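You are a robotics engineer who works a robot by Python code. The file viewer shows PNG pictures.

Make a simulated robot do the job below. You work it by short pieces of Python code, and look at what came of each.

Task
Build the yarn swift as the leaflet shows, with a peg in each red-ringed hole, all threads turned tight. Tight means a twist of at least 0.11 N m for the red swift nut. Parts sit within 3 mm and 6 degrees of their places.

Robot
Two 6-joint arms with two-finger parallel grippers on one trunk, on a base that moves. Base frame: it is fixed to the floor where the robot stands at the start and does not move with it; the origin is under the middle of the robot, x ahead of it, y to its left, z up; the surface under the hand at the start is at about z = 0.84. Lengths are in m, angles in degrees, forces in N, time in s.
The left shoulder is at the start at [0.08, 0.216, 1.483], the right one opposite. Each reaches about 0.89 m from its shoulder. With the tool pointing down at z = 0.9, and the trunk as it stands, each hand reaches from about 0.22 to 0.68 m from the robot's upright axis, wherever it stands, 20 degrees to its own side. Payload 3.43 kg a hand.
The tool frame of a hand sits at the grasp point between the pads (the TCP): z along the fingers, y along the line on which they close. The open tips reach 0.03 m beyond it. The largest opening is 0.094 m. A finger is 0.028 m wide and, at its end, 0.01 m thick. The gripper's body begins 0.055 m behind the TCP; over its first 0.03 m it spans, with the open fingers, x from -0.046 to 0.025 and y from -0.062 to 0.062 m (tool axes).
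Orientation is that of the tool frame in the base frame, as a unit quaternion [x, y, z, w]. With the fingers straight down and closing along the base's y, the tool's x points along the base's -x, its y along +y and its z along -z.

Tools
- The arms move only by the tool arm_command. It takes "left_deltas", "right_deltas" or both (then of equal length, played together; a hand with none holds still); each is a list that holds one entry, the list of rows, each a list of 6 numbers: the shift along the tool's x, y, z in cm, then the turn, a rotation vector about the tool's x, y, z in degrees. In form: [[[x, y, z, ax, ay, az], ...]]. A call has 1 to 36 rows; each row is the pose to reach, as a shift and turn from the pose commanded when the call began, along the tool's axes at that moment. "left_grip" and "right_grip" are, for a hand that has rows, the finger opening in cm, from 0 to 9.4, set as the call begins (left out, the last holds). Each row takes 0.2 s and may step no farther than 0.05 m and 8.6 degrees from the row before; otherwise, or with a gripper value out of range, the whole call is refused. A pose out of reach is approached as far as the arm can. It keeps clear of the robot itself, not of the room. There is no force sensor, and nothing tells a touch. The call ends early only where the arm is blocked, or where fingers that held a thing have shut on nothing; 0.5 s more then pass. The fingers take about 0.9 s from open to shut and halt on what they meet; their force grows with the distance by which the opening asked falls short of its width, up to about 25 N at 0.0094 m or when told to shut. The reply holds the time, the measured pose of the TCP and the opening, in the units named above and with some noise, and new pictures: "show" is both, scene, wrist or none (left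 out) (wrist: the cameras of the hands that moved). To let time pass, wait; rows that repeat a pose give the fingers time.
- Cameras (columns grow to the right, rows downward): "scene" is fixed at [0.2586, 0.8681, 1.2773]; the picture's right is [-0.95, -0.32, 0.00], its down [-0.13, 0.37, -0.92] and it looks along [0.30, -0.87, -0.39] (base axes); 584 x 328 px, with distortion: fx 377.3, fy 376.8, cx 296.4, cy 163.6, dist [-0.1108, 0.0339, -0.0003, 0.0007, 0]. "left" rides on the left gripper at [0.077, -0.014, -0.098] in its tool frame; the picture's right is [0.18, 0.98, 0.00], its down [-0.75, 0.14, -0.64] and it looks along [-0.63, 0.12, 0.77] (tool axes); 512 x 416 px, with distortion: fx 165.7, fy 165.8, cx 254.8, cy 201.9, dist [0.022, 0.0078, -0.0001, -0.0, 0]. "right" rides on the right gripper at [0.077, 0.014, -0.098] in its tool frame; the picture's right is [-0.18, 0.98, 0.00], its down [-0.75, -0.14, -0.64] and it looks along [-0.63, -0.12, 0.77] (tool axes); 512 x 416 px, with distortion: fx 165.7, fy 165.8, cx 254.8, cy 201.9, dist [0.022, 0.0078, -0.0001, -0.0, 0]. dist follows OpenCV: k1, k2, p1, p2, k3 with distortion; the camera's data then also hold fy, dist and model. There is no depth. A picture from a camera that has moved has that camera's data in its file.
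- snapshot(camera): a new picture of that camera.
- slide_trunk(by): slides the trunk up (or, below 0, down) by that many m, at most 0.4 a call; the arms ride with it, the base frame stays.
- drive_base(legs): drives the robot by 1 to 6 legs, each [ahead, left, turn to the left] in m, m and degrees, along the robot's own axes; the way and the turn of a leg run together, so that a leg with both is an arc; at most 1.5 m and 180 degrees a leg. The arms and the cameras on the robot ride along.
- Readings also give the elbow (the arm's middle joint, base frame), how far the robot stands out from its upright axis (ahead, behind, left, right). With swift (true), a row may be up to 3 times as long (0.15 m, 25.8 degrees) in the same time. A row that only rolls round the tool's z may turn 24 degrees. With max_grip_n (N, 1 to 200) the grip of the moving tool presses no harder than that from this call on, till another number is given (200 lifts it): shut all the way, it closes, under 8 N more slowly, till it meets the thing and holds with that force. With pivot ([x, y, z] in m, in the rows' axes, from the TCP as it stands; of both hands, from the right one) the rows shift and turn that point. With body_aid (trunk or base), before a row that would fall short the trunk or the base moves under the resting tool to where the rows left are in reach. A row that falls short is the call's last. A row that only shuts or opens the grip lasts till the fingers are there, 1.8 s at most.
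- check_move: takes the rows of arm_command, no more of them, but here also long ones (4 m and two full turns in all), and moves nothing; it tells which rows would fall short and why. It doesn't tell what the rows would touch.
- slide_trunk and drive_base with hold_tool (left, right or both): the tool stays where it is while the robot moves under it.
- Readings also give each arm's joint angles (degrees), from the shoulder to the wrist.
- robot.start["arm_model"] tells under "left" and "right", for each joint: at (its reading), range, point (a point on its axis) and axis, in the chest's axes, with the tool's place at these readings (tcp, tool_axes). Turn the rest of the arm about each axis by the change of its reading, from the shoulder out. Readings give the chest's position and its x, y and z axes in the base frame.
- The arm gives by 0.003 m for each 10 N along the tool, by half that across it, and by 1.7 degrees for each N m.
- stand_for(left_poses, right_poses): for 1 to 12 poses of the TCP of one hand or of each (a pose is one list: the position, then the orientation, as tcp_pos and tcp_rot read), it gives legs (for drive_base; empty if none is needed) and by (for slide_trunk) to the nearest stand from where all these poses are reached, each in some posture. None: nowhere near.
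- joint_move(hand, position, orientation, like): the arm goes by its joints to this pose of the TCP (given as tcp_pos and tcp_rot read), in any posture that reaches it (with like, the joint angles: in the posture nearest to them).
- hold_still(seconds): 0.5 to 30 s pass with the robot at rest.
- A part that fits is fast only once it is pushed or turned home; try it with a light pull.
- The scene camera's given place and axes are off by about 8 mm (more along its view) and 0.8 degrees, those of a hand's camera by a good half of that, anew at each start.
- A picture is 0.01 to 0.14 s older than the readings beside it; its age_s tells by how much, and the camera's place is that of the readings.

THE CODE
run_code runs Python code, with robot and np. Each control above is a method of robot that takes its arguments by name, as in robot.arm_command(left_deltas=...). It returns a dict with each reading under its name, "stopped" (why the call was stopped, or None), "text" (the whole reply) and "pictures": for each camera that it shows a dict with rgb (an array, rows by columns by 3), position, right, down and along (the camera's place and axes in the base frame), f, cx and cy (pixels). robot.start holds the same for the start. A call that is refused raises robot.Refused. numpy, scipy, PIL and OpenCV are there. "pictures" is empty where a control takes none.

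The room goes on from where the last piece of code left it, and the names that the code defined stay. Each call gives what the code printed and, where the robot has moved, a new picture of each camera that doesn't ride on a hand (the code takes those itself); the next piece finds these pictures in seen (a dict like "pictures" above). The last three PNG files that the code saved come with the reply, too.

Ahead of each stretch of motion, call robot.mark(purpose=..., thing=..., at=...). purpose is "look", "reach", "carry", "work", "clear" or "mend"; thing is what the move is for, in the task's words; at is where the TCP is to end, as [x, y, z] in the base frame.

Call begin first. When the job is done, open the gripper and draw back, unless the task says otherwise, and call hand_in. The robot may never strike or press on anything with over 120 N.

Request:
begin()

```text
The code runs in /workdir/runs/start0.
time: 0.0
left_tcp_pos: [0.5856, 0.2581, 1.0779]
left_tcp_rot: [0.0, 1.0, 0.0, 0.001]
left_gripper_width: 0.0941
left_joint angles: [4.8, 27.9, 0.0, 87.4, 0.0, -115.2, -4.8]
left_elbow: [0.2809, 0.2317, 1.1815]
right_tcp_pos: [0.582, -0.2987, 1.0784]
right_tcp_rot: [0.0, 1.0, 0.0, -0.001]
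right_gripper_width: 0.094
right_joint angles: [9.4, 28.4, 0.0, 86.7, 0.0, -115.2, -9.4]
right_elbow: [0.2826, -0.2476, 1.1819]
trunk travel left (down, up): [-0.815, 0.025]
robot x, y, heading: [-0.0003, 0.0015, -0.1]
stands out: [0.63, 0.332, 0.32, 0.361]
chest position: [0.001, -0.0, 1.4826]
chest axes: [[1.0, 0.0, -0.0003], [0.0, 1.0, 0.0], [0.0003, 0.0, 1.0]]
at 0 s; pictures: scene
```

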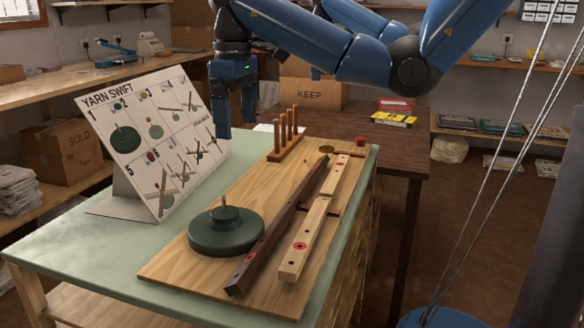

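```python
from PIL import Image
import cv2, os
print(robot.start.keys())
print(robot.start['arm_model'])
P={}
for c in ['scene','left','right']:
    r=robot.snapshot(camera=c)
    p=r['pictures'][c]; P[c]=p
    print(c,{k:v for k,v in p.items() if k!='rgb'})
    im=Image.fromarray(p['rgb']); im=im.resize((im.width*3,im.height*3),Image.LANCZOS); im.save(f'{c}0.png')
print(r['text'])
```

```text
dict_keys(['stopped', 'text', 'time', 'left_tcp_pos', 'left_tcp_rot', 'left_gripper_width', 'left_joint angles', 'left_elbow', 'right_tcp_pos', 'right_tcp_rot', 'right_gripper_width', 'right_joint angles', 'right_elbow', 'trunk travel left (down, up)', 'robot x, y, heading', 'stands out', 'chest position', 'chest axes', 'pictures', 'arm_model'])
{'left': {'at': [4.77, 27.94, 0.0, 87.37, 0.0, -115.17, -4.77], 'range': [[-107.0, 107.0], [-66.0, 124.0], [0.0, 0.0], [2.0, 147.0], [-164.0, 164.0], [-115.0, 115.0], [-172.0, 172.0]], 'point': [[0.0795, 0.2156, 0.1021], [0.0796, 0.2156, 0.0002], [0.1304, 0.2199, -0.0958], [0.2815, 0.2325, -0.3026], [0.3888, 0.2415, -0.2925], [0.5833, 0.2577, -0.2002], [0.5835, 0.2577, -0.2702]], 'axis': [[-0.0003, 0.0, 1.0], [0.0832, -0.9965, 0.0], [0.0, 0.0, 0.0], [0.0832, -0.9965, 0.0], [-0.9008, -0.0752, -0.4278], [0.0832, -0.9965, 0.0], [-0.0027, -0.0002, 1.0]], 'slides': [False, False, False, False, False, False, False], 'tcp': [0.5839, 0.2578, -0.4052], 'tool_axes': [[-1.0, -0.0001, -0.0027], [-0.0001, 1.0, 0.0002], [0.0027, 0.0002, -1.0]]}, 'right': {'at': [9.4, 28.44, 0.0, 86.71, 0.0, -115.15, -9.4], 'range': [[-107.0, 107.0], [-66.0, 124.0], [0.0, 0.0], [2.0, 147.0], [-164.0, 164.0], [-115.0, 115.0], [-172.0, 172.0]], 'point': [[0.0795, -0.2156, 0.1021], [0.0796, -0.2156, 0.0002], [0.1307, -0.2241, -0.0954], [0.2821, -0.2491, -0.3008], [0.3883, -0.2667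, -0.291], [0.5812, -0.2987, -0.1992], [0.5812, -0.2987, -0.2692]], 'axis': [[0.0003, 0.0, -1.0], [-0.1634, -0.9866, 0.0], [0.0, 0.0, 0.0], [-0.1634, -0.9866, 0.0], [0.8929, -0.1479, 0.4253], [-0.1634, -0.9866, 0.0], [0.0003, -0.0001, -1.0]], 'slides': [False, False, False, False, False, False, False], 'tcp': [0.5812, -0.2987, -0.4042], 'tool_axes': [[-1.0, 0.0, -0.0003], [0.0, 1.0, -0.0001], [0.0003, -0.0001, -1.0]]}}
scene {'position': array([0.2586, 0.8681, 1.2773]), 'right': array([-0.9463, -0.3233,  0.    ]), 'down': array([-0.1269,  0.3714, -0.9197]), 'along': array([ 0.2974, -0.8703, -0.3925]), 'f': 377.3, 'cx': 296.4, 'cy': 163.6, 'fy': 376.8, 'dist': array([-0.1108,  0.0339, -0.0003,  0.0007,  0.    ]), 'model': 'radial', 'age_s': 0.035}
left {'position': array([0.5073, 0.2436, 1.1772]), 'right': array([-0.185 ,  0.9828,  0.    ]), 'down': array([0.7515, 0.1414, 0.6445]), 'along': array([ 0.6333,  0.1191, -0.7647]), 'f': 165.7, 'cx': 254.8, 'cy': 201.9, 'fy': 165.8, 'dist': array([ 0.022 ,  0.0078, -0.0001, -0.    ,  0.    ]), 'model': 'radial', 'age_s': 0.026}
right {'position': array([ 0.505 , -0.2847,  1.1781]), 'right': array([ 0.1849,  0.9828, -0.0015]), 'down': array([ 0.7533, -0.1407,  0.6424]), 'along': array([ 0.6311, -0.12  , -0.7664]), 'f': 165.7, 'cx': 254.8, 'cy': 201.9, 'fy': 165.8, 'dist': array([ 0.022 ,  0.0078, -0.0001, -0.    ,  0.    ]), 'model': 'radial', 'age_s': 0.034}
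taken
at 0 s; pictures: scene0.png, left0.png, right0.png
```

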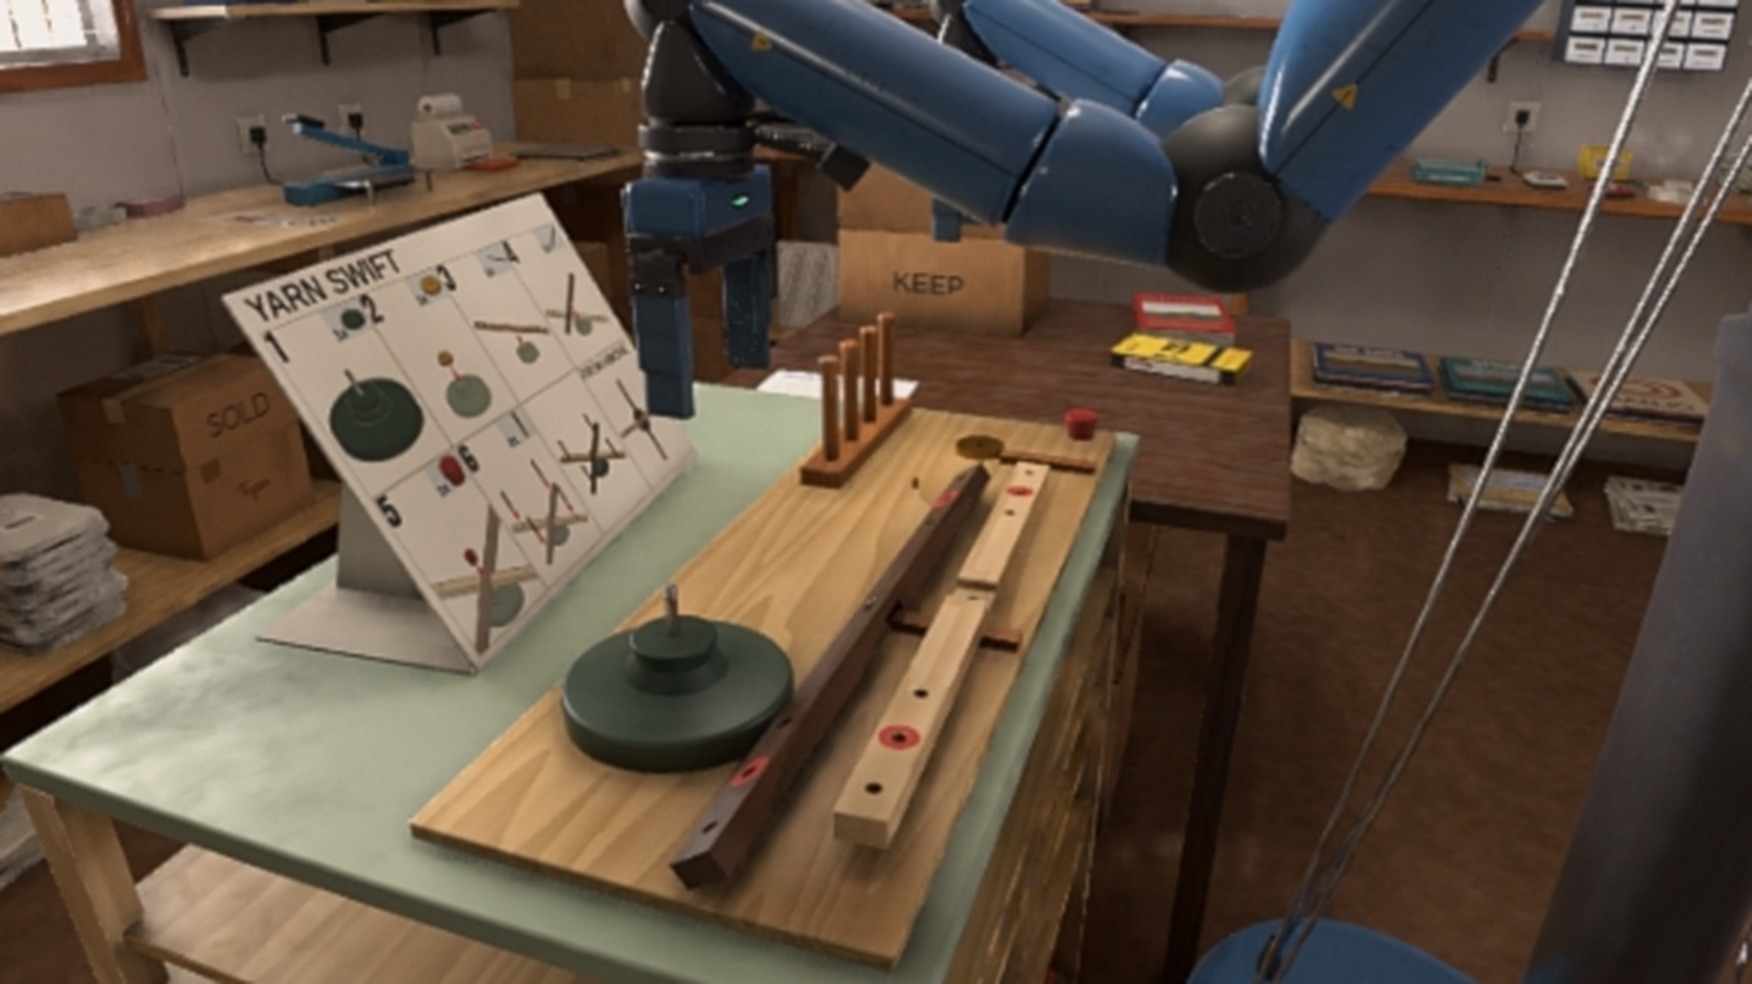

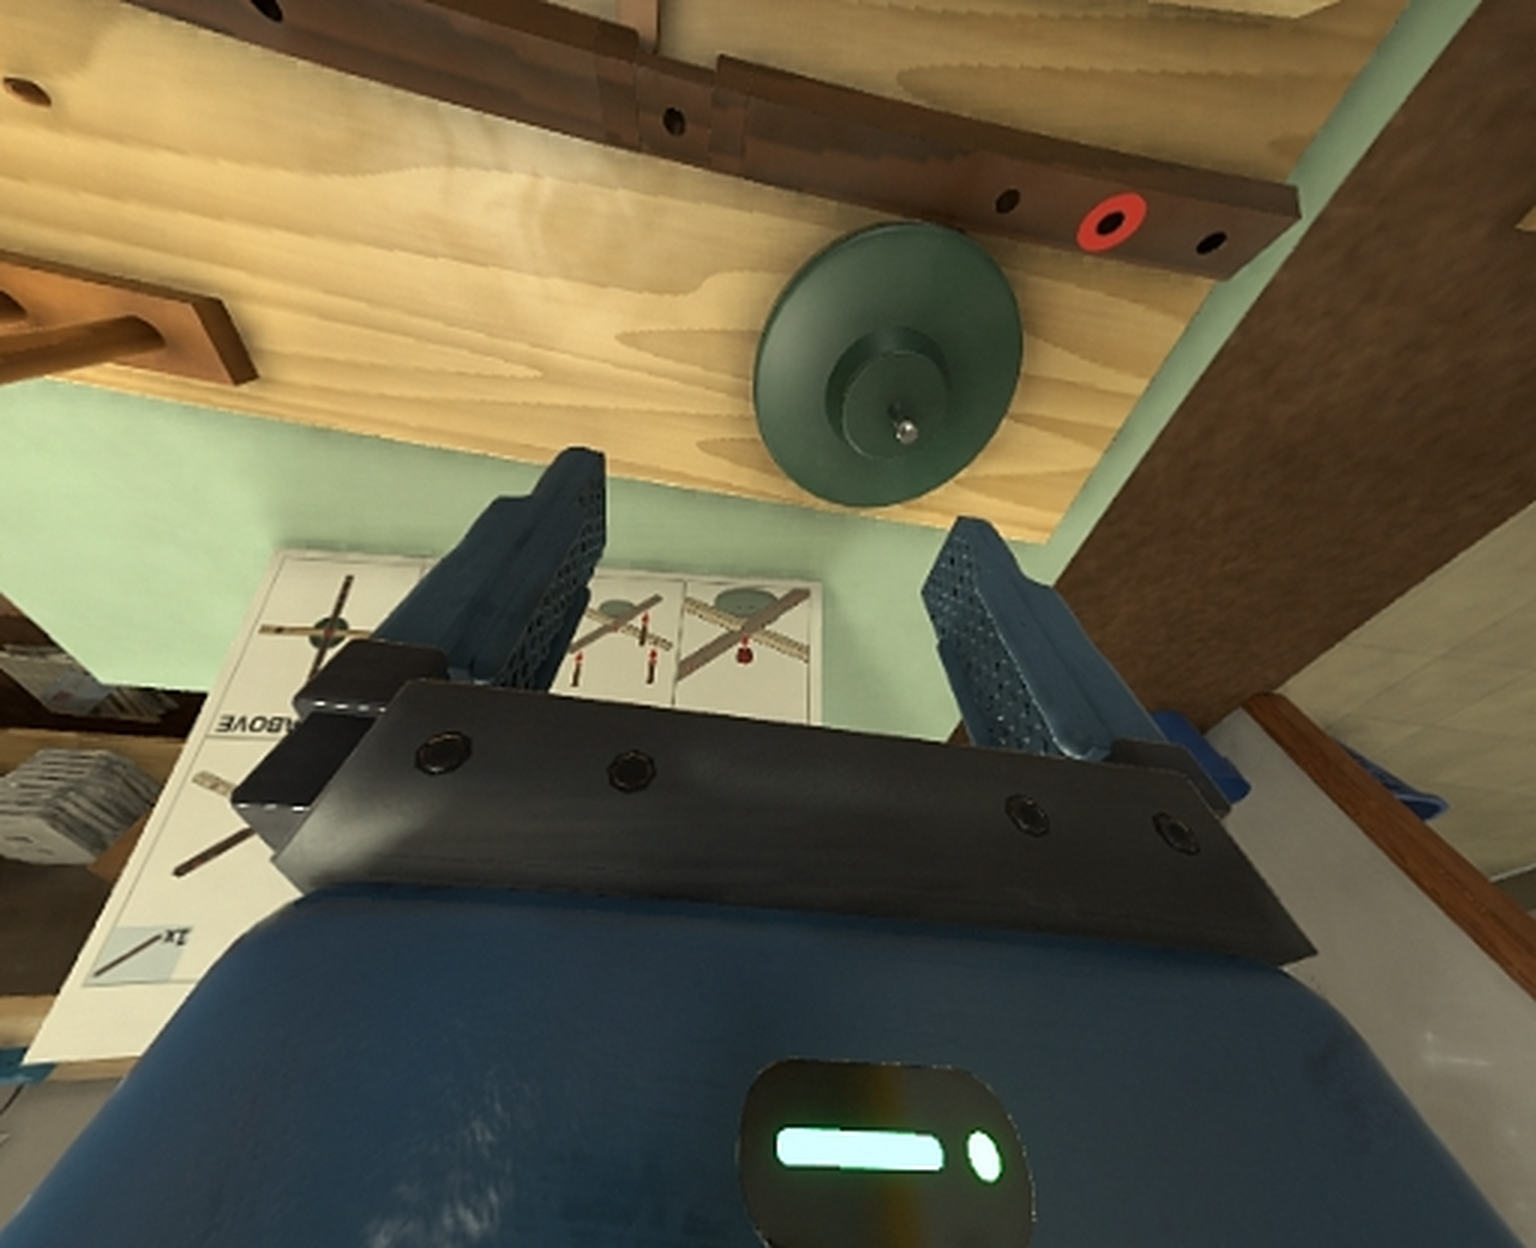

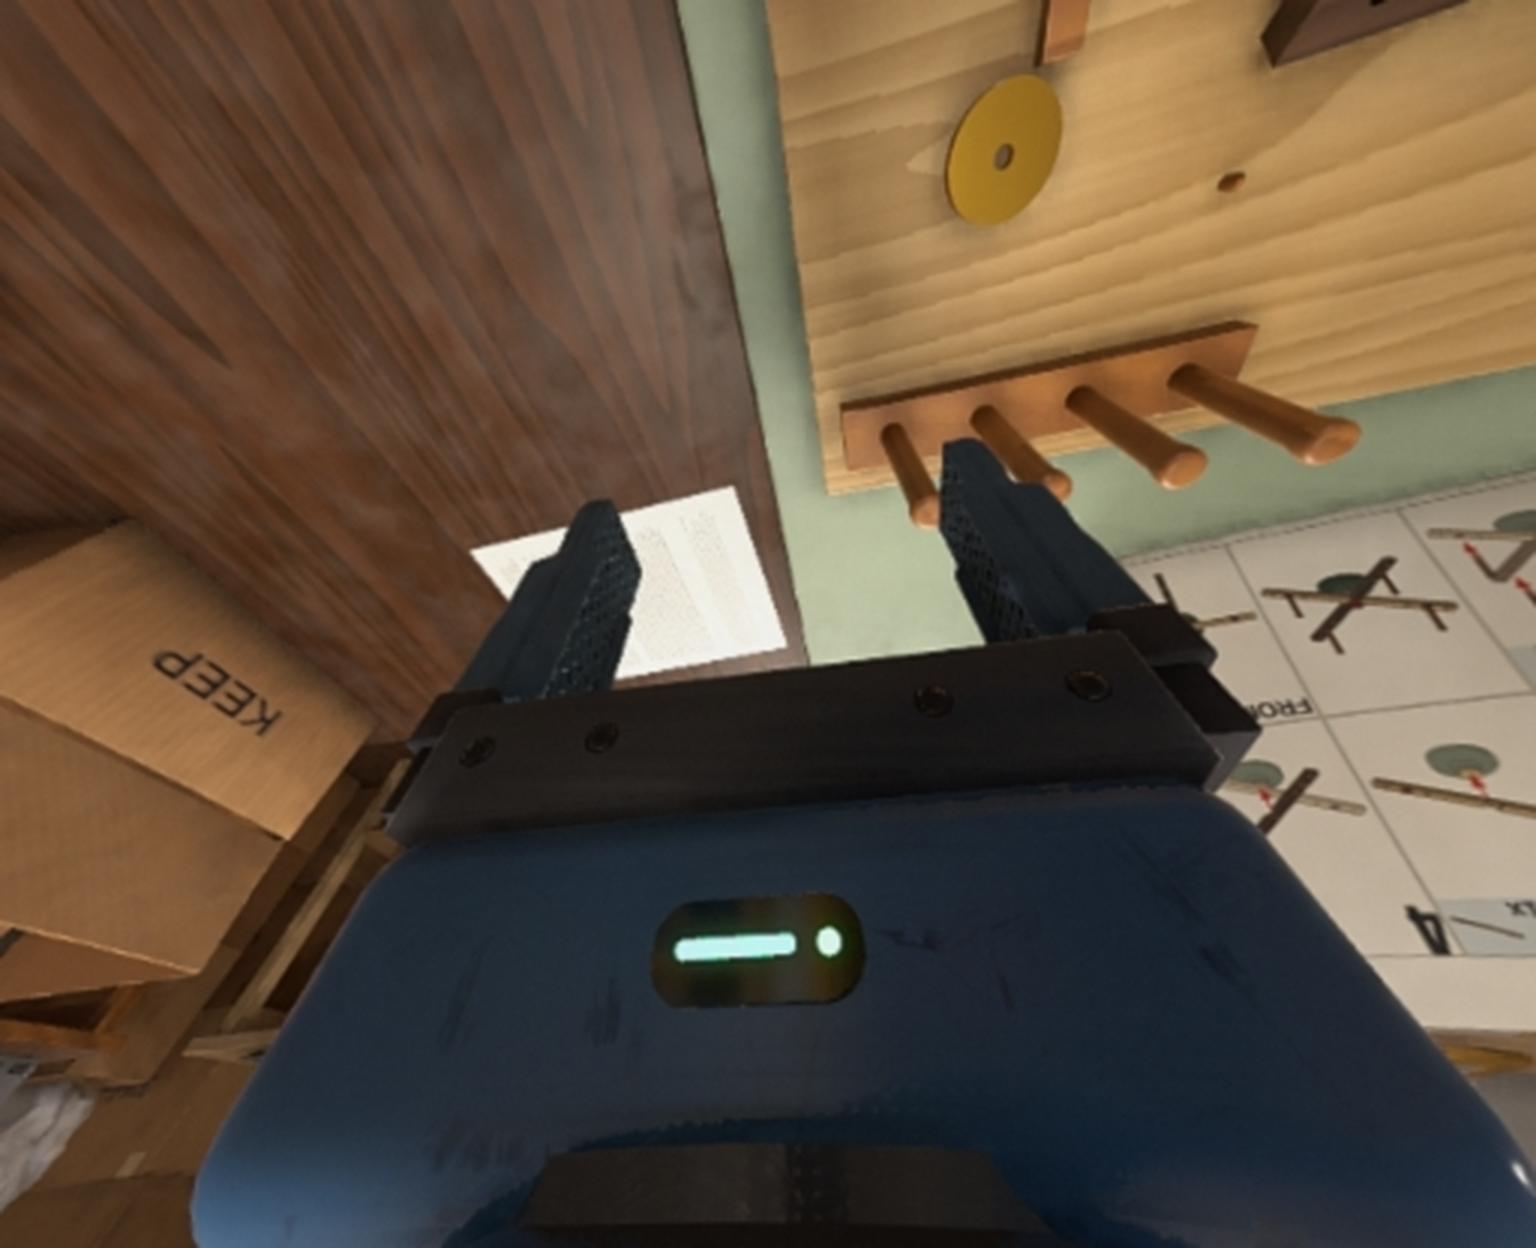

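```python
from scipy.spatial.transform import Rotation as Rot
def K(p): return np.array([[p['f'],0,p['cx']],[0,p['fy'],p['cy']],[0,0,1.]])
def Rm(p): return np.array([p['right'],p['down'],p['along']])
def ray(p,u,v):
    n=cv2.undistortPointsIter(np.array([[[u,v]]],float),K(p),p['dist'],None,None,(3,50,1e-9))[0,0]
    d=Rm(p).T@np.array([n[0],n[1],1]); return d/np.linalg.norm(d)
def onz(p,u,v,z):
    d=ray(p,u,v); return p['position']+d*(z-p['position'][2])/d[2]
def proj(p,X):
    X=np.atleast_2d(np.array(X,float)); c=(X-p['position'])@Rm(p).T
    uv,_=cv2.projectPoints(c,np.zeros(3),np.zeros(3),K(p),p['dist']); return uv[:,0]
def tri(obs):
    A=np.zeros((3,3));b=np.zeros(3)
    for p,u,v in obs:
        d=ray(p,u,v);M=np.eye(3)-np.outer(d,d);A+=M;b+=M@p['position']
    X=np.linalg.solve(A,b)
    return X,[np.linalg.norm(np.cross(X-p['position'],ray(p,u,v))) for p,u,v in obs]
def snap(c,n=1):
    ps=[robot.snapshot(camera=c)['pictures'][c] for i in range(n)]
    p=dict(ps[-1]); p['rgb']=np.mean([q['rgb'] for q in ps],0).round().astype(np.uint8)
    for k in ['position','right','down','along']: p[k]=np.mean([q[k] for q in ps],0)
    return p
def crop(p,x0,y0,x1,y1,s,name,grid=0,gam=1.0,pts=None):
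    a=p['rgb'][y0:y1,x0:x1]
    a=(255*(a/255.)**gam).astype(np.uint8)
    a=cv2.resize(a,None,fx=s,fy=s,interpolation=cv2.INTER_CUBIC)
    if grid:
        for x in range((x0//grid+1)*grid,x1,grid):
            X=int((x-x0+.5)*s); cv2.line(a,(X,0),(X,10),(255,255,0),1); cv2.putText(a,str(x),(X-12,24),0,.4,(255,255,0),1)
            for y in range((y0//grid+1)*grid,y1,grid):
                cv2.circle(a,(X,int((y-y0+.5)*s)),1,(0,255,255),-1)
        for y in range((y0//grid+1)*grid,y1,grid):
            Y=int((y-y0+.5)*s); cv2.line(a,(0,Y),(10,Y),(255,255,0),1); cv2.putText(a,str(y),(12,Y+4),0,.4,(255,255,0),1)
    if pts is not None:
        for u,v in pts: cv2.circle(a,(int((u-x0+.5)*s),int((v-y0+.5)*s)),2,(255,0,255),-1)
    Image.fromarray(a).save(name)
S0=snap('scene',6); L0=snap('left',3); R0=snap('right',3)
src=np.float32([[222,296],[541,193],[695,455],[478,668]])/3-1/3
dst=np.float32([[0,0],[1600,0],[1600,1100],[0,1100]])
H=cv2.getPerspectiveTransform(src,dst)
Image.fromarray(cv2.warpPerspective(S0['rgb'],H,(1600,1100),flags=cv2.INTER_CUBIC)).save('leaf.png')
crop(S0,250,95,390,225,9,'a.png',grid=10,gam=.8)
crop(S0,170,180,350,310,8,'b.png',grid=10,gam=.8)
```

```text
at 0 s; pictures: leaf.png, a.png, b.png
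```

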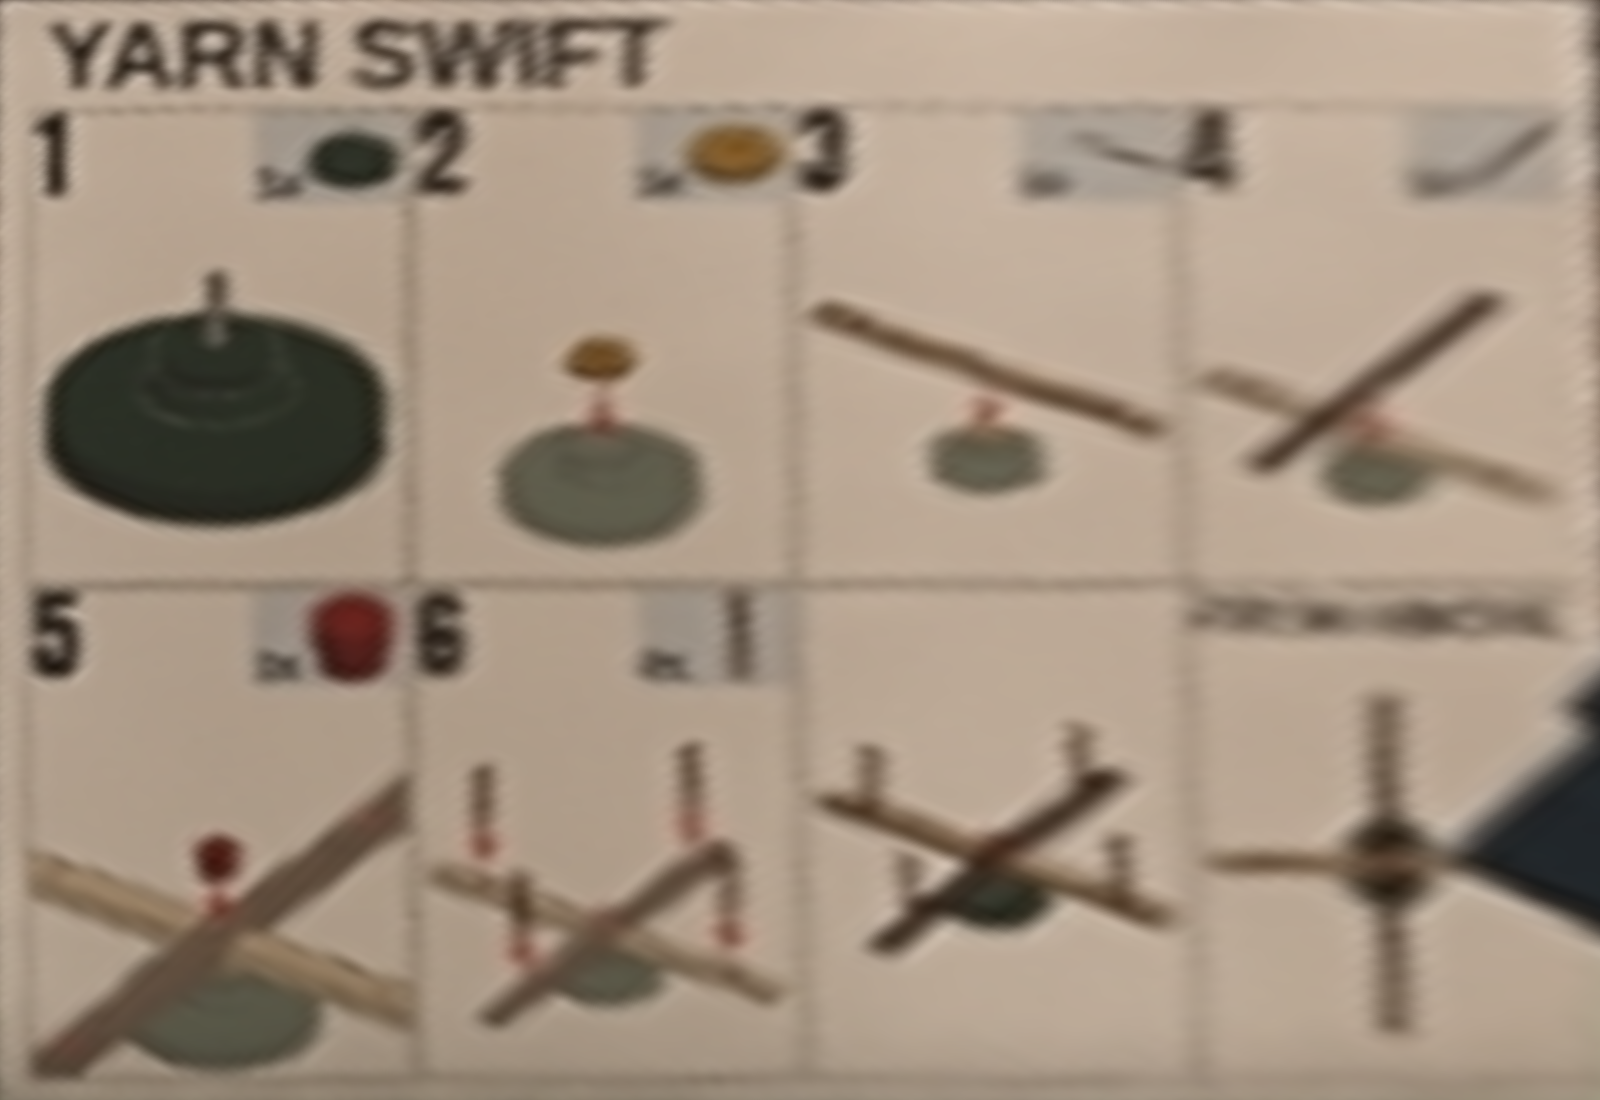

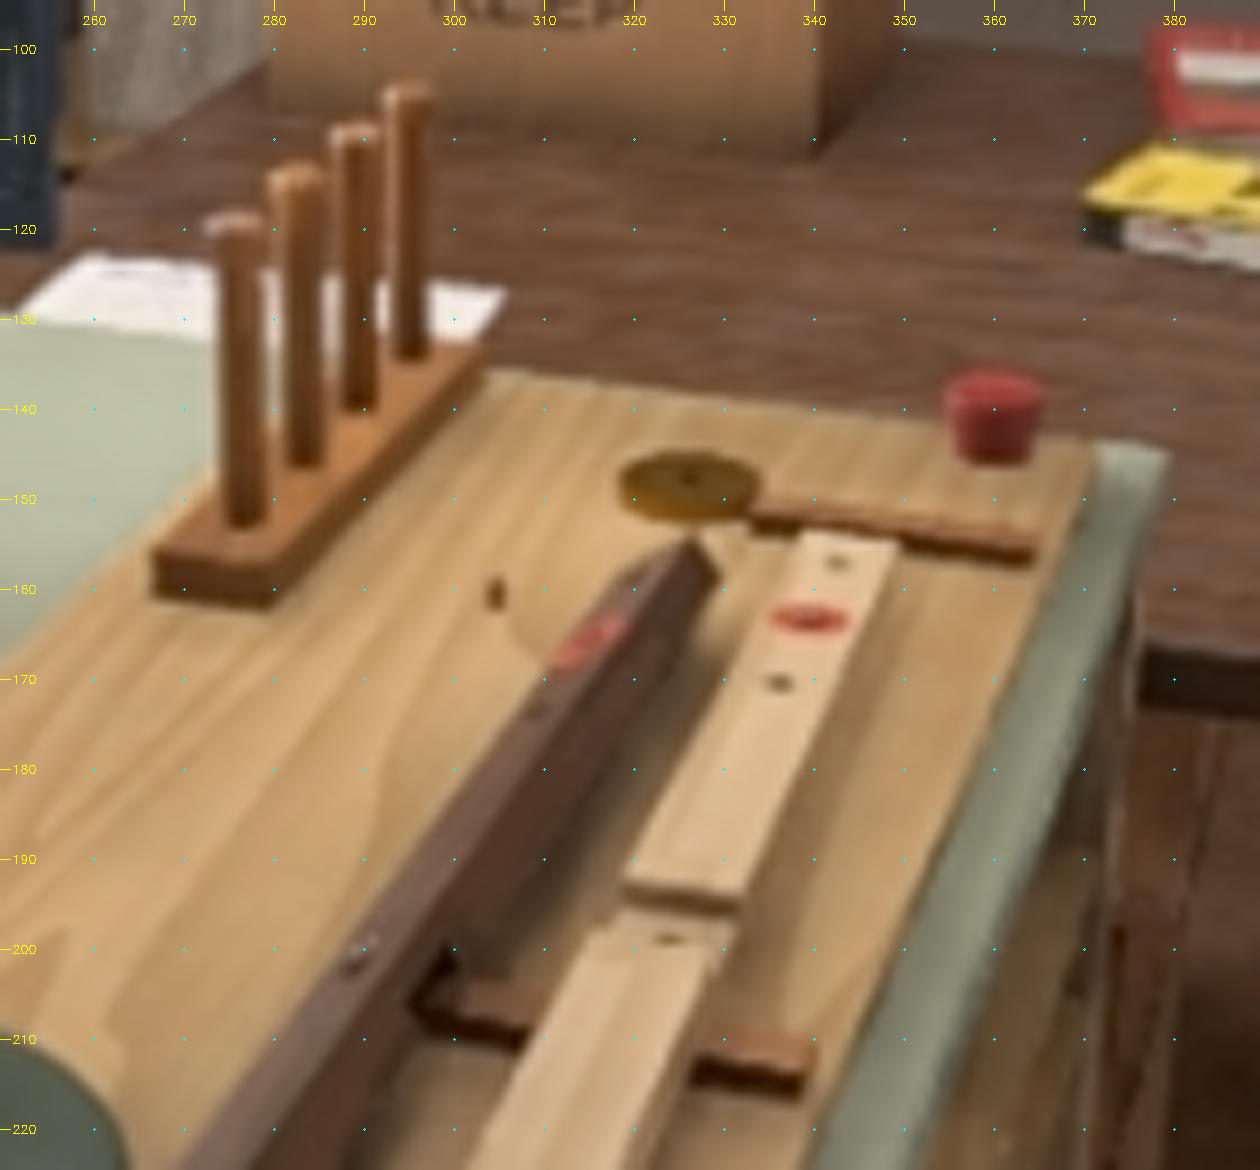

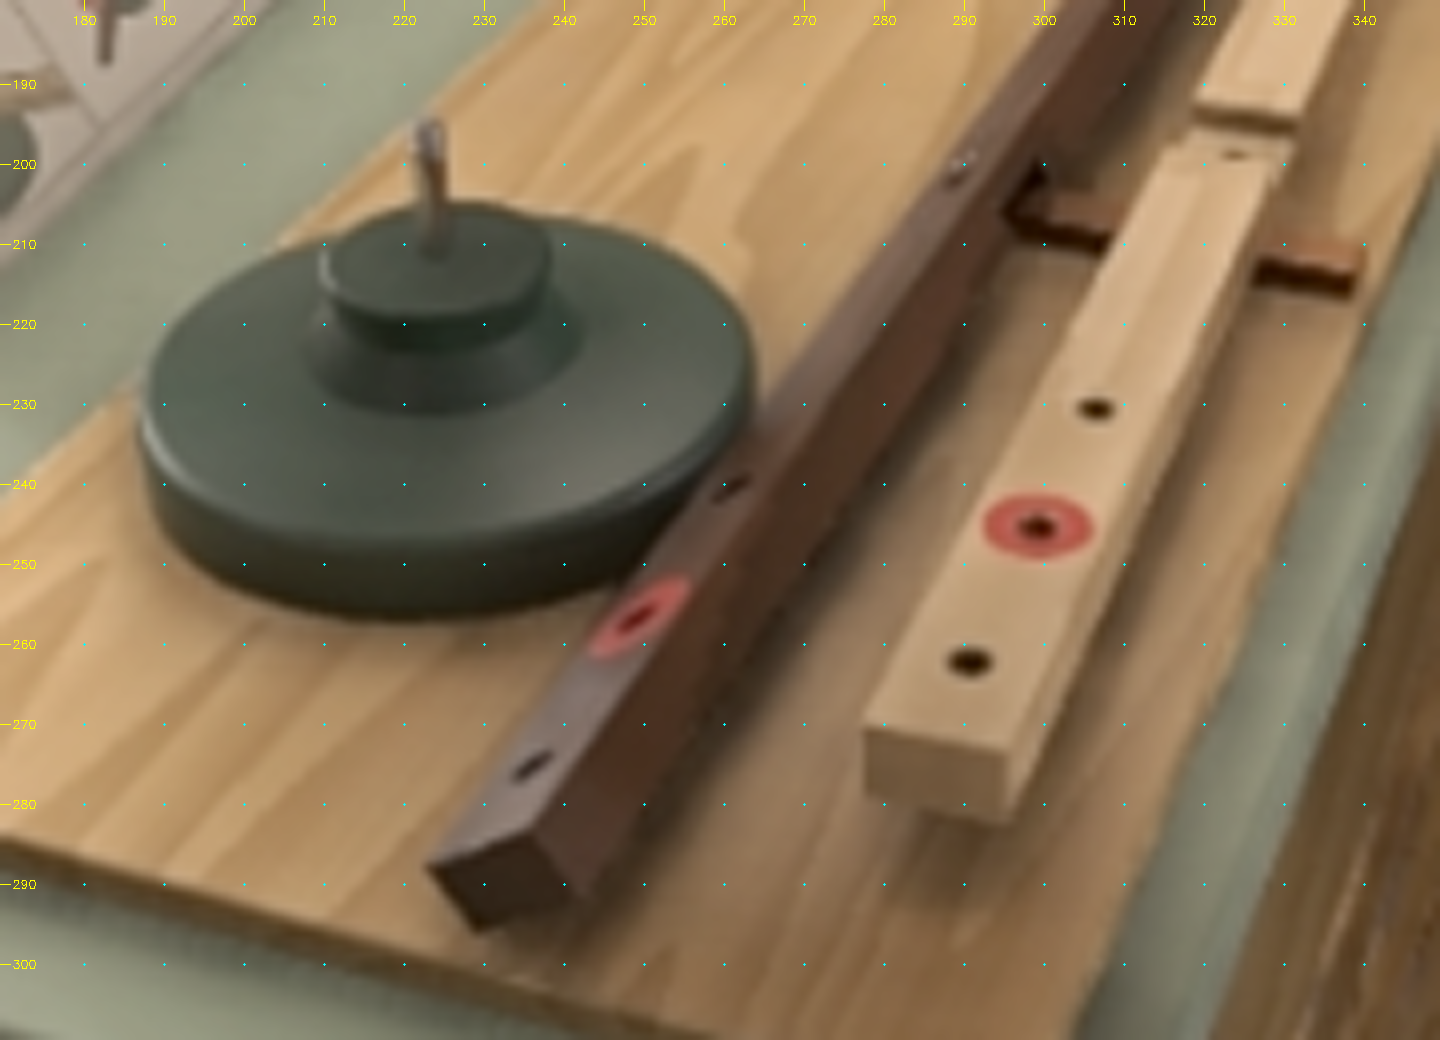

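```python
crop(L0,180,0,450,190,6,'a.png',grid=10,gam=.7)
crop(R0,260,0,512,190,6,'b.png',grid=10,gam=.8)
crop(L0,0,0,250,140,6,'c.png',grid=10,gam=.7)
```

```text
at 0 s; pictures: a.png, b.png, c.png
```

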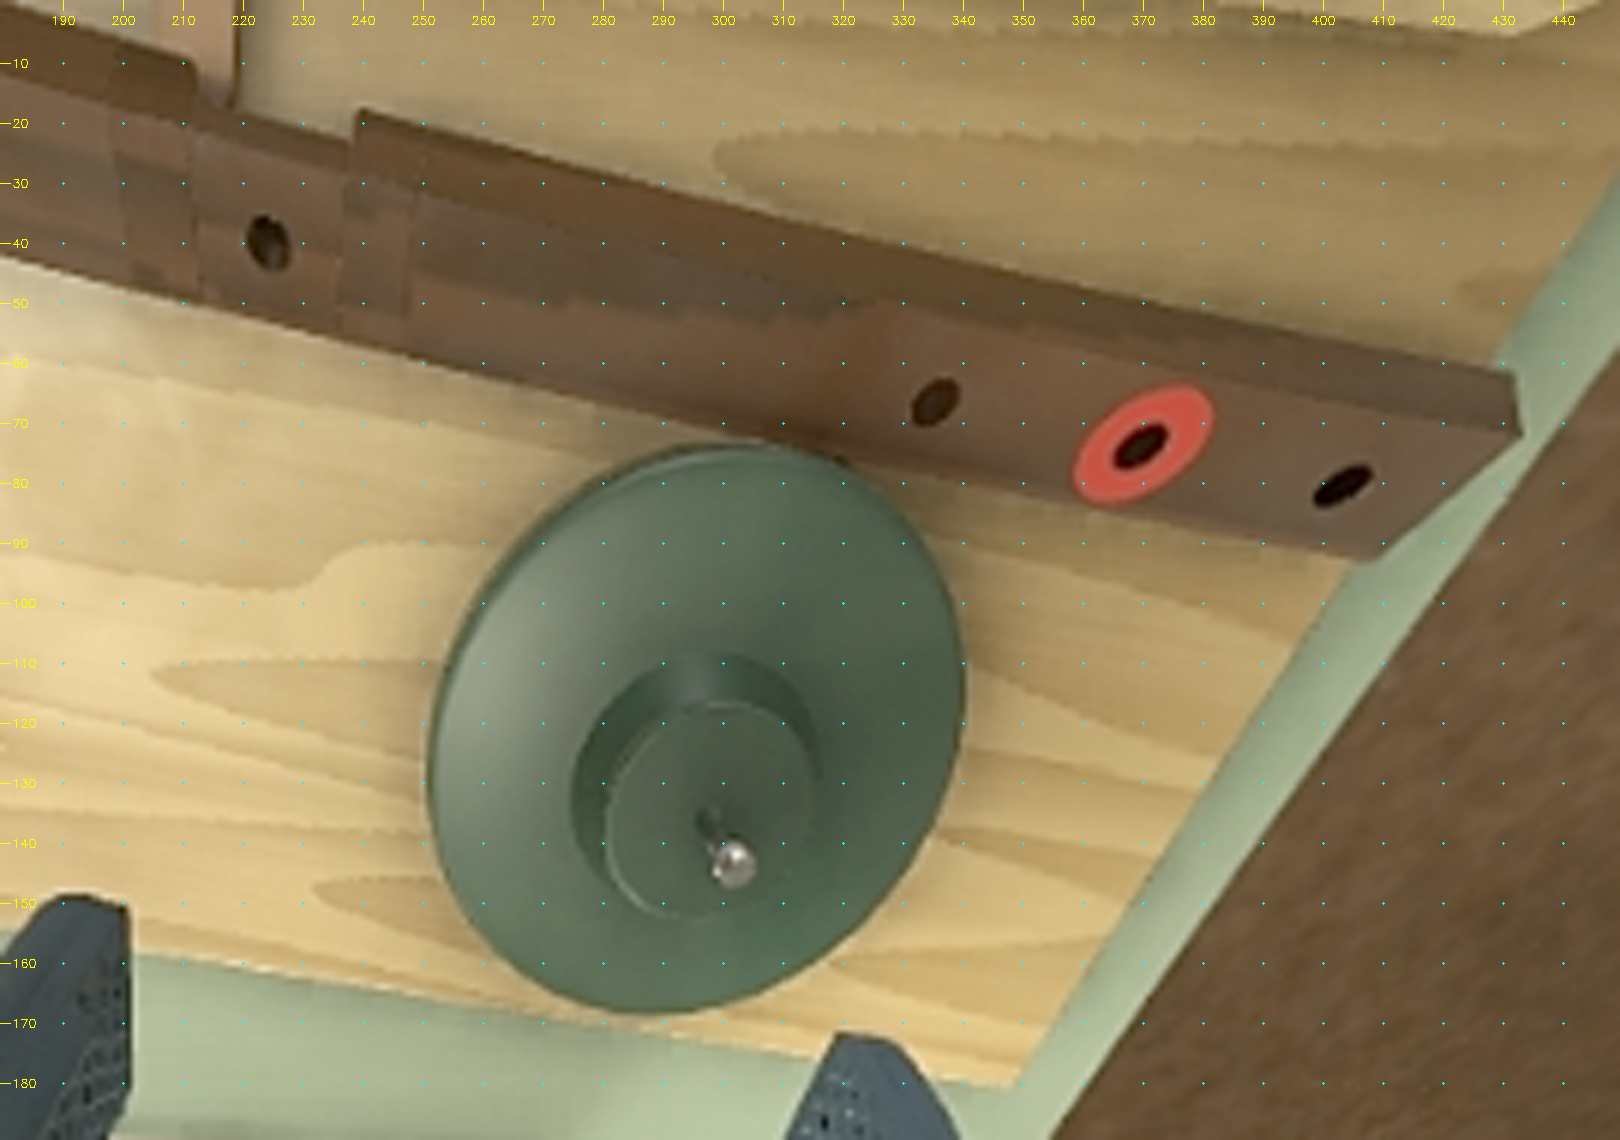

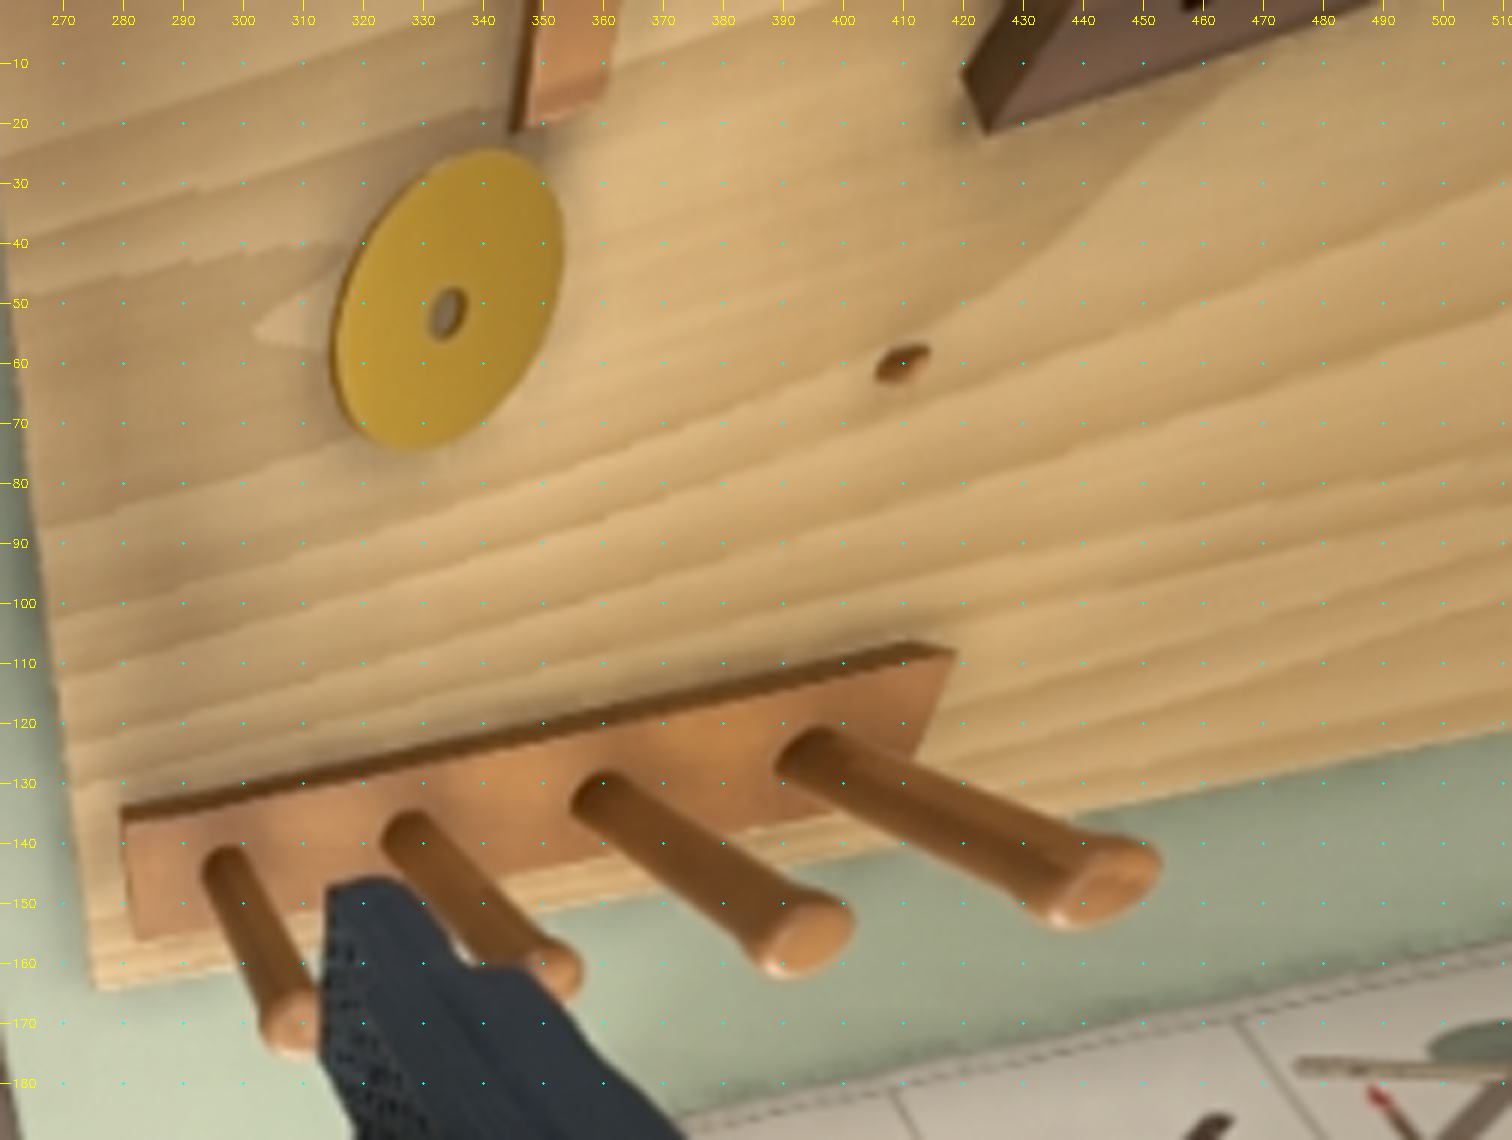

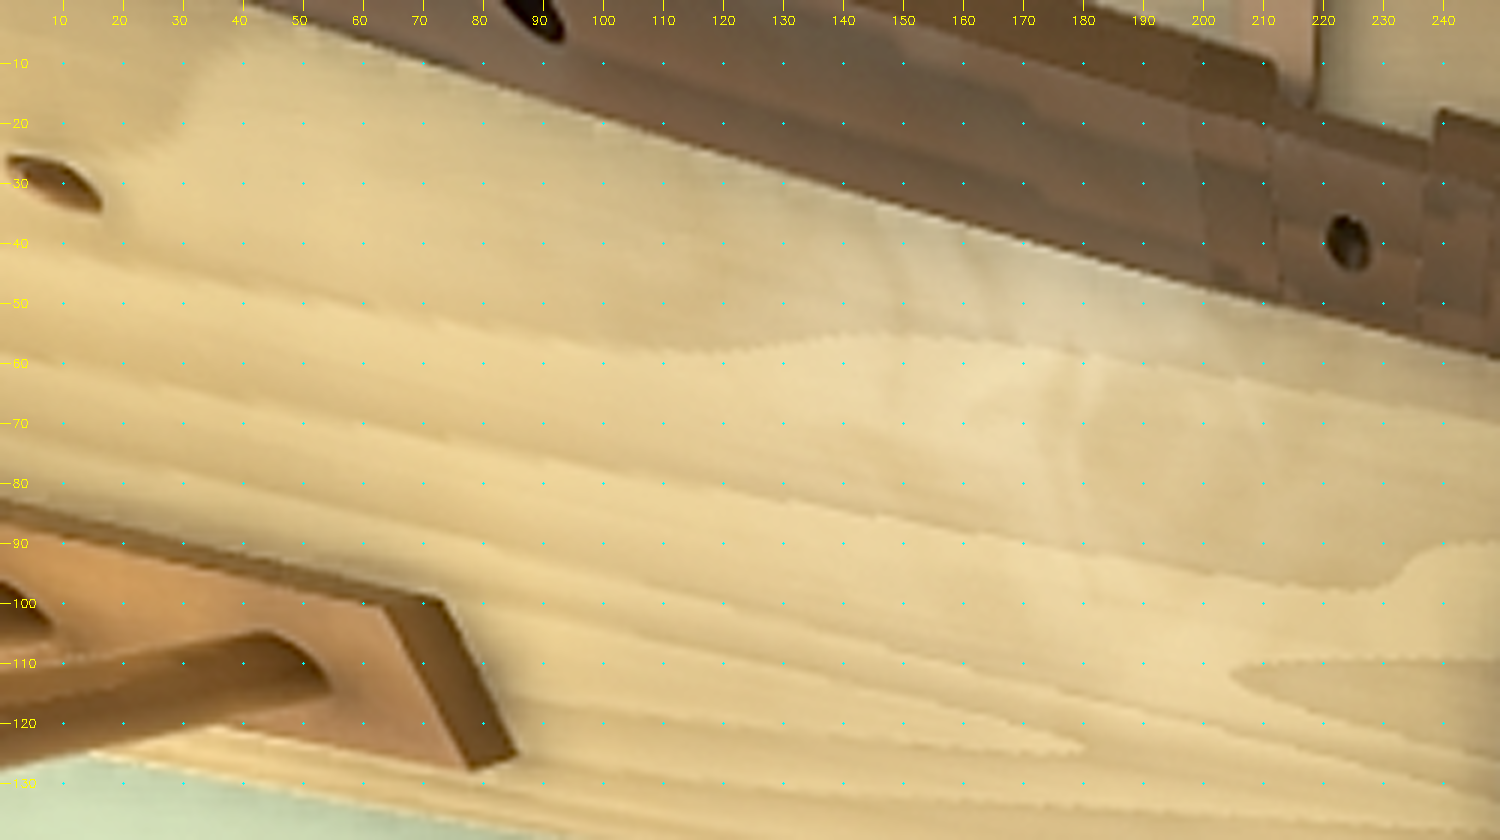

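```python
np.set_printoptions(precision=4,suppress=True,linewidth=160)
OB={
'spin_top':[(S0,223,195.7),(L0,301.7,143.5)],
'spin_bot':[(S0,223.7,211),(L0,297.5,135.7)],
'bcornerFL':[(S0,137.3,274.7),(L0,348.6,181)],
'pin':[(S0,304.6,160.6),(L0,8.7,30),(R0,409.9,60)],
'dk_c':[(S0,289.3,200.8),(L0,224.2,39.9)],
'dk_L1':[(S0,261,240.4),(L0,335.4,66.5)],
'dk_L2':[(S0,249.3,256.6),(L0,369.6,73.7)],
'dk_L3':[(S0,235.9,275.2),(L0,403.3,80.3)],
'dk_R1':[(S0,309.3,173),(L0,88,1.2)],
'dk_cornLa':[(S0,222.6,287.8),(L0,408.5,93)],
'dk_cornLb':[(S0,236,283.5),(L0,433.3,72)],
'dk_cornLc':[(S0,242.7,291.5),(L0,431.8,61.7)],
'rack_a':[(S0,279.5,157),(L0,63.3,100.5),(R0,419,108)],
'rack_b':[(S0,266.3,156),(L0,78,128)],
'rack_a0':[(S0,279.5,162),(L0,73,99.2),(R0,411,106.3)],
'peg1top':[(S0,275.6,119.5),(R0,443.5,147)],
'peg2top':[(S0,282.5,114),(R0,394,156)],
'peg4top':[(S0,294.8,104.7),(R0,309,170.5)],
'washer':[(S0,326.1,147.8),(R0,334.2,51.7)],
'sleeper2':[(S0,333,153.8),(R0,344.3,21.7)],
}
for k,o in OB.items():
    X,e=tri(o); print(k,X,np.round(np.array(e)*1000,1))
for n,(u,v) in dict(bNL=(297,320),bNR=(371.5,143.5),bFL=(137.3,274.7),nut=(359.7,145),sl1a=(338.5,216.5),sl1b=(296,208.5),sl2=(364,157.5),leafL=(159,223),leafR=(231,153)).items():
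    print(n,onz(S0,u,v,.84),onz(S0,u,v,.85))
```

```text
spin_top [0.5848 0.3257 0.9468] [3.6 3.6]
spin_bot [0.5853 0.3264 0.9143] [4. 4.]
bcornerFL [0.6707 0.4876 0.8625] [1.2 1.2]
pin [ 0.5512 -0.0683  0.8622] [6.  4.9 3. ]
dk_c [0.4992 0.2044 0.8902] [2. 2.]
dk_L1 [0.4983 0.3528 0.8858] [3.4 3.4]
dk_L2 [0.4978 0.4027 0.8854] [3.6 3.6]
dk_L3 [0.4972 0.4531 0.885 ] [3.7 3.7]
dk_R1 [0.5007 0.0613 0.893 ] [0.2 0.2]
dk_cornLa [0.5084 0.4782 0.8766] [3.4 3.4]
dk_cornLb [0.4842 0.4782 0.8926] [3.2 3.2]
dk_cornLc [0.4744 0.4775 0.8794] [3.2 3.2]
rack_a [ 0.6154 -0.0386  0.8754] [6.6 4.6 3.8]
rack_b [ 0.6485 -0.0207  0.8872] [1.7 1.7]
rack_a0 [ 0.6158 -0.0388  0.8594] [7.2 5.3 4.2]
peg1top [ 0.6359 -0.0717  0.9753] [6.1 6.1]
peg2top [ 0.6358 -0.1258  0.9769] [6.1 6.1]
peg4top [ 0.6348 -0.2323  0.9795] [6. 6.]
washer [ 0.519 -0.178  0.871] [1.5 1.5]
sleeper2 [ 0.4938 -0.1656  0.8593] [1.6 1.6]
bNL [0.3941 0.4689 0.84  ] [0.391 0.478 0.85 ]
bNR [ 0.4052 -0.3484  0.84  ] [ 0.4018 -0.3206  0.85  ]
bFL [0.6947 0.4666 0.84  ] [0.6847 0.4758 0.85  ]
nut [ 0.4407 -0.3205  0.84  ] [ 0.4365 -0.2933  0.85  ]
sl1a [0.404  0.1526 0.84  ] [0.4007 0.169  0.85  ]
sl1b [0.5052 0.1493 0.84  ] [0.4996 0.1657 0.85  ]
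sl2 [ 0.4084 -0.2142  0.84  ] [ 0.405  -0.1894  0.85  ]
leafL [0.767  0.3089 0.84  ] [0.7554 0.3217 0.85  ]
leafR [ 0.8141 -0.1156  0.84  ] [ 0.8014 -0.0931  0.85  ]
at 0 s; pictures: none, as the robot has not moved
```

```python
r=robot.snapshot(camera='left'); print(r.keys()); print(r['text'])
st=robot.start
def Tof(r,h): return np.array(r[h+'_tcp_pos']),Rot.from_quat(r[h+'_tcp_rot']).as_matrix()
for h,p,nm in (('left',L0,'a.png'),('right',R0,'b.png')):
    t,R=Tof(st,h)
    print(h,R.T@(p['position']-t),Rm(p)@R)
    pts=[t+R@np.array([x,y,z]) for x in(-.014,0,.014) for y in(-.047,.047) for z in (.03,0,-.03)]
    crop(p,140,130,390,270,6,nm,grid=10,gam=.55,pts=proj(p,pts))
for i in range(4):
    q=robot.snapshot(camera='left')['pictures']['left']; print(q['position'],q['along'],q['right'])
```

```text
dict_keys(['stopped', 'text', 'taken', 'pictures'])
taken
left [ 0.0781 -0.0145 -0.0995] [[ 0.185   0.9828 -0.0004]
 [-0.7528  0.1414 -0.643 ]
 [-0.6318  0.1191  0.766 ]]
right [ 0.0772  0.014  -0.0995] [[-0.1849  0.9828  0.0011]
 [-0.752  -0.1407 -0.6439]
 [-0.6326 -0.12    0.7651]]
[0.5073 0.2436 1.1772] [ 0.6333  0.1191 -0.7647] [-0.185   0.9828  0.    ]
[0.5073 0.2436 1.1772] [ 0.6333  0.1191 -0.7647] [-0.185   0.9828  0.    ]
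[0.5073 0.2436 1.1772] [ 0.6333  0.1191 -0.7647] [-0.185   0.9828  0.    ]
[0.5073 0.2436 1.1772] [ 0.6333  0.1191 -0.7647] [-0.185   0.9828  0.    ]
at 0 s; pictures: a.png, b.png
```

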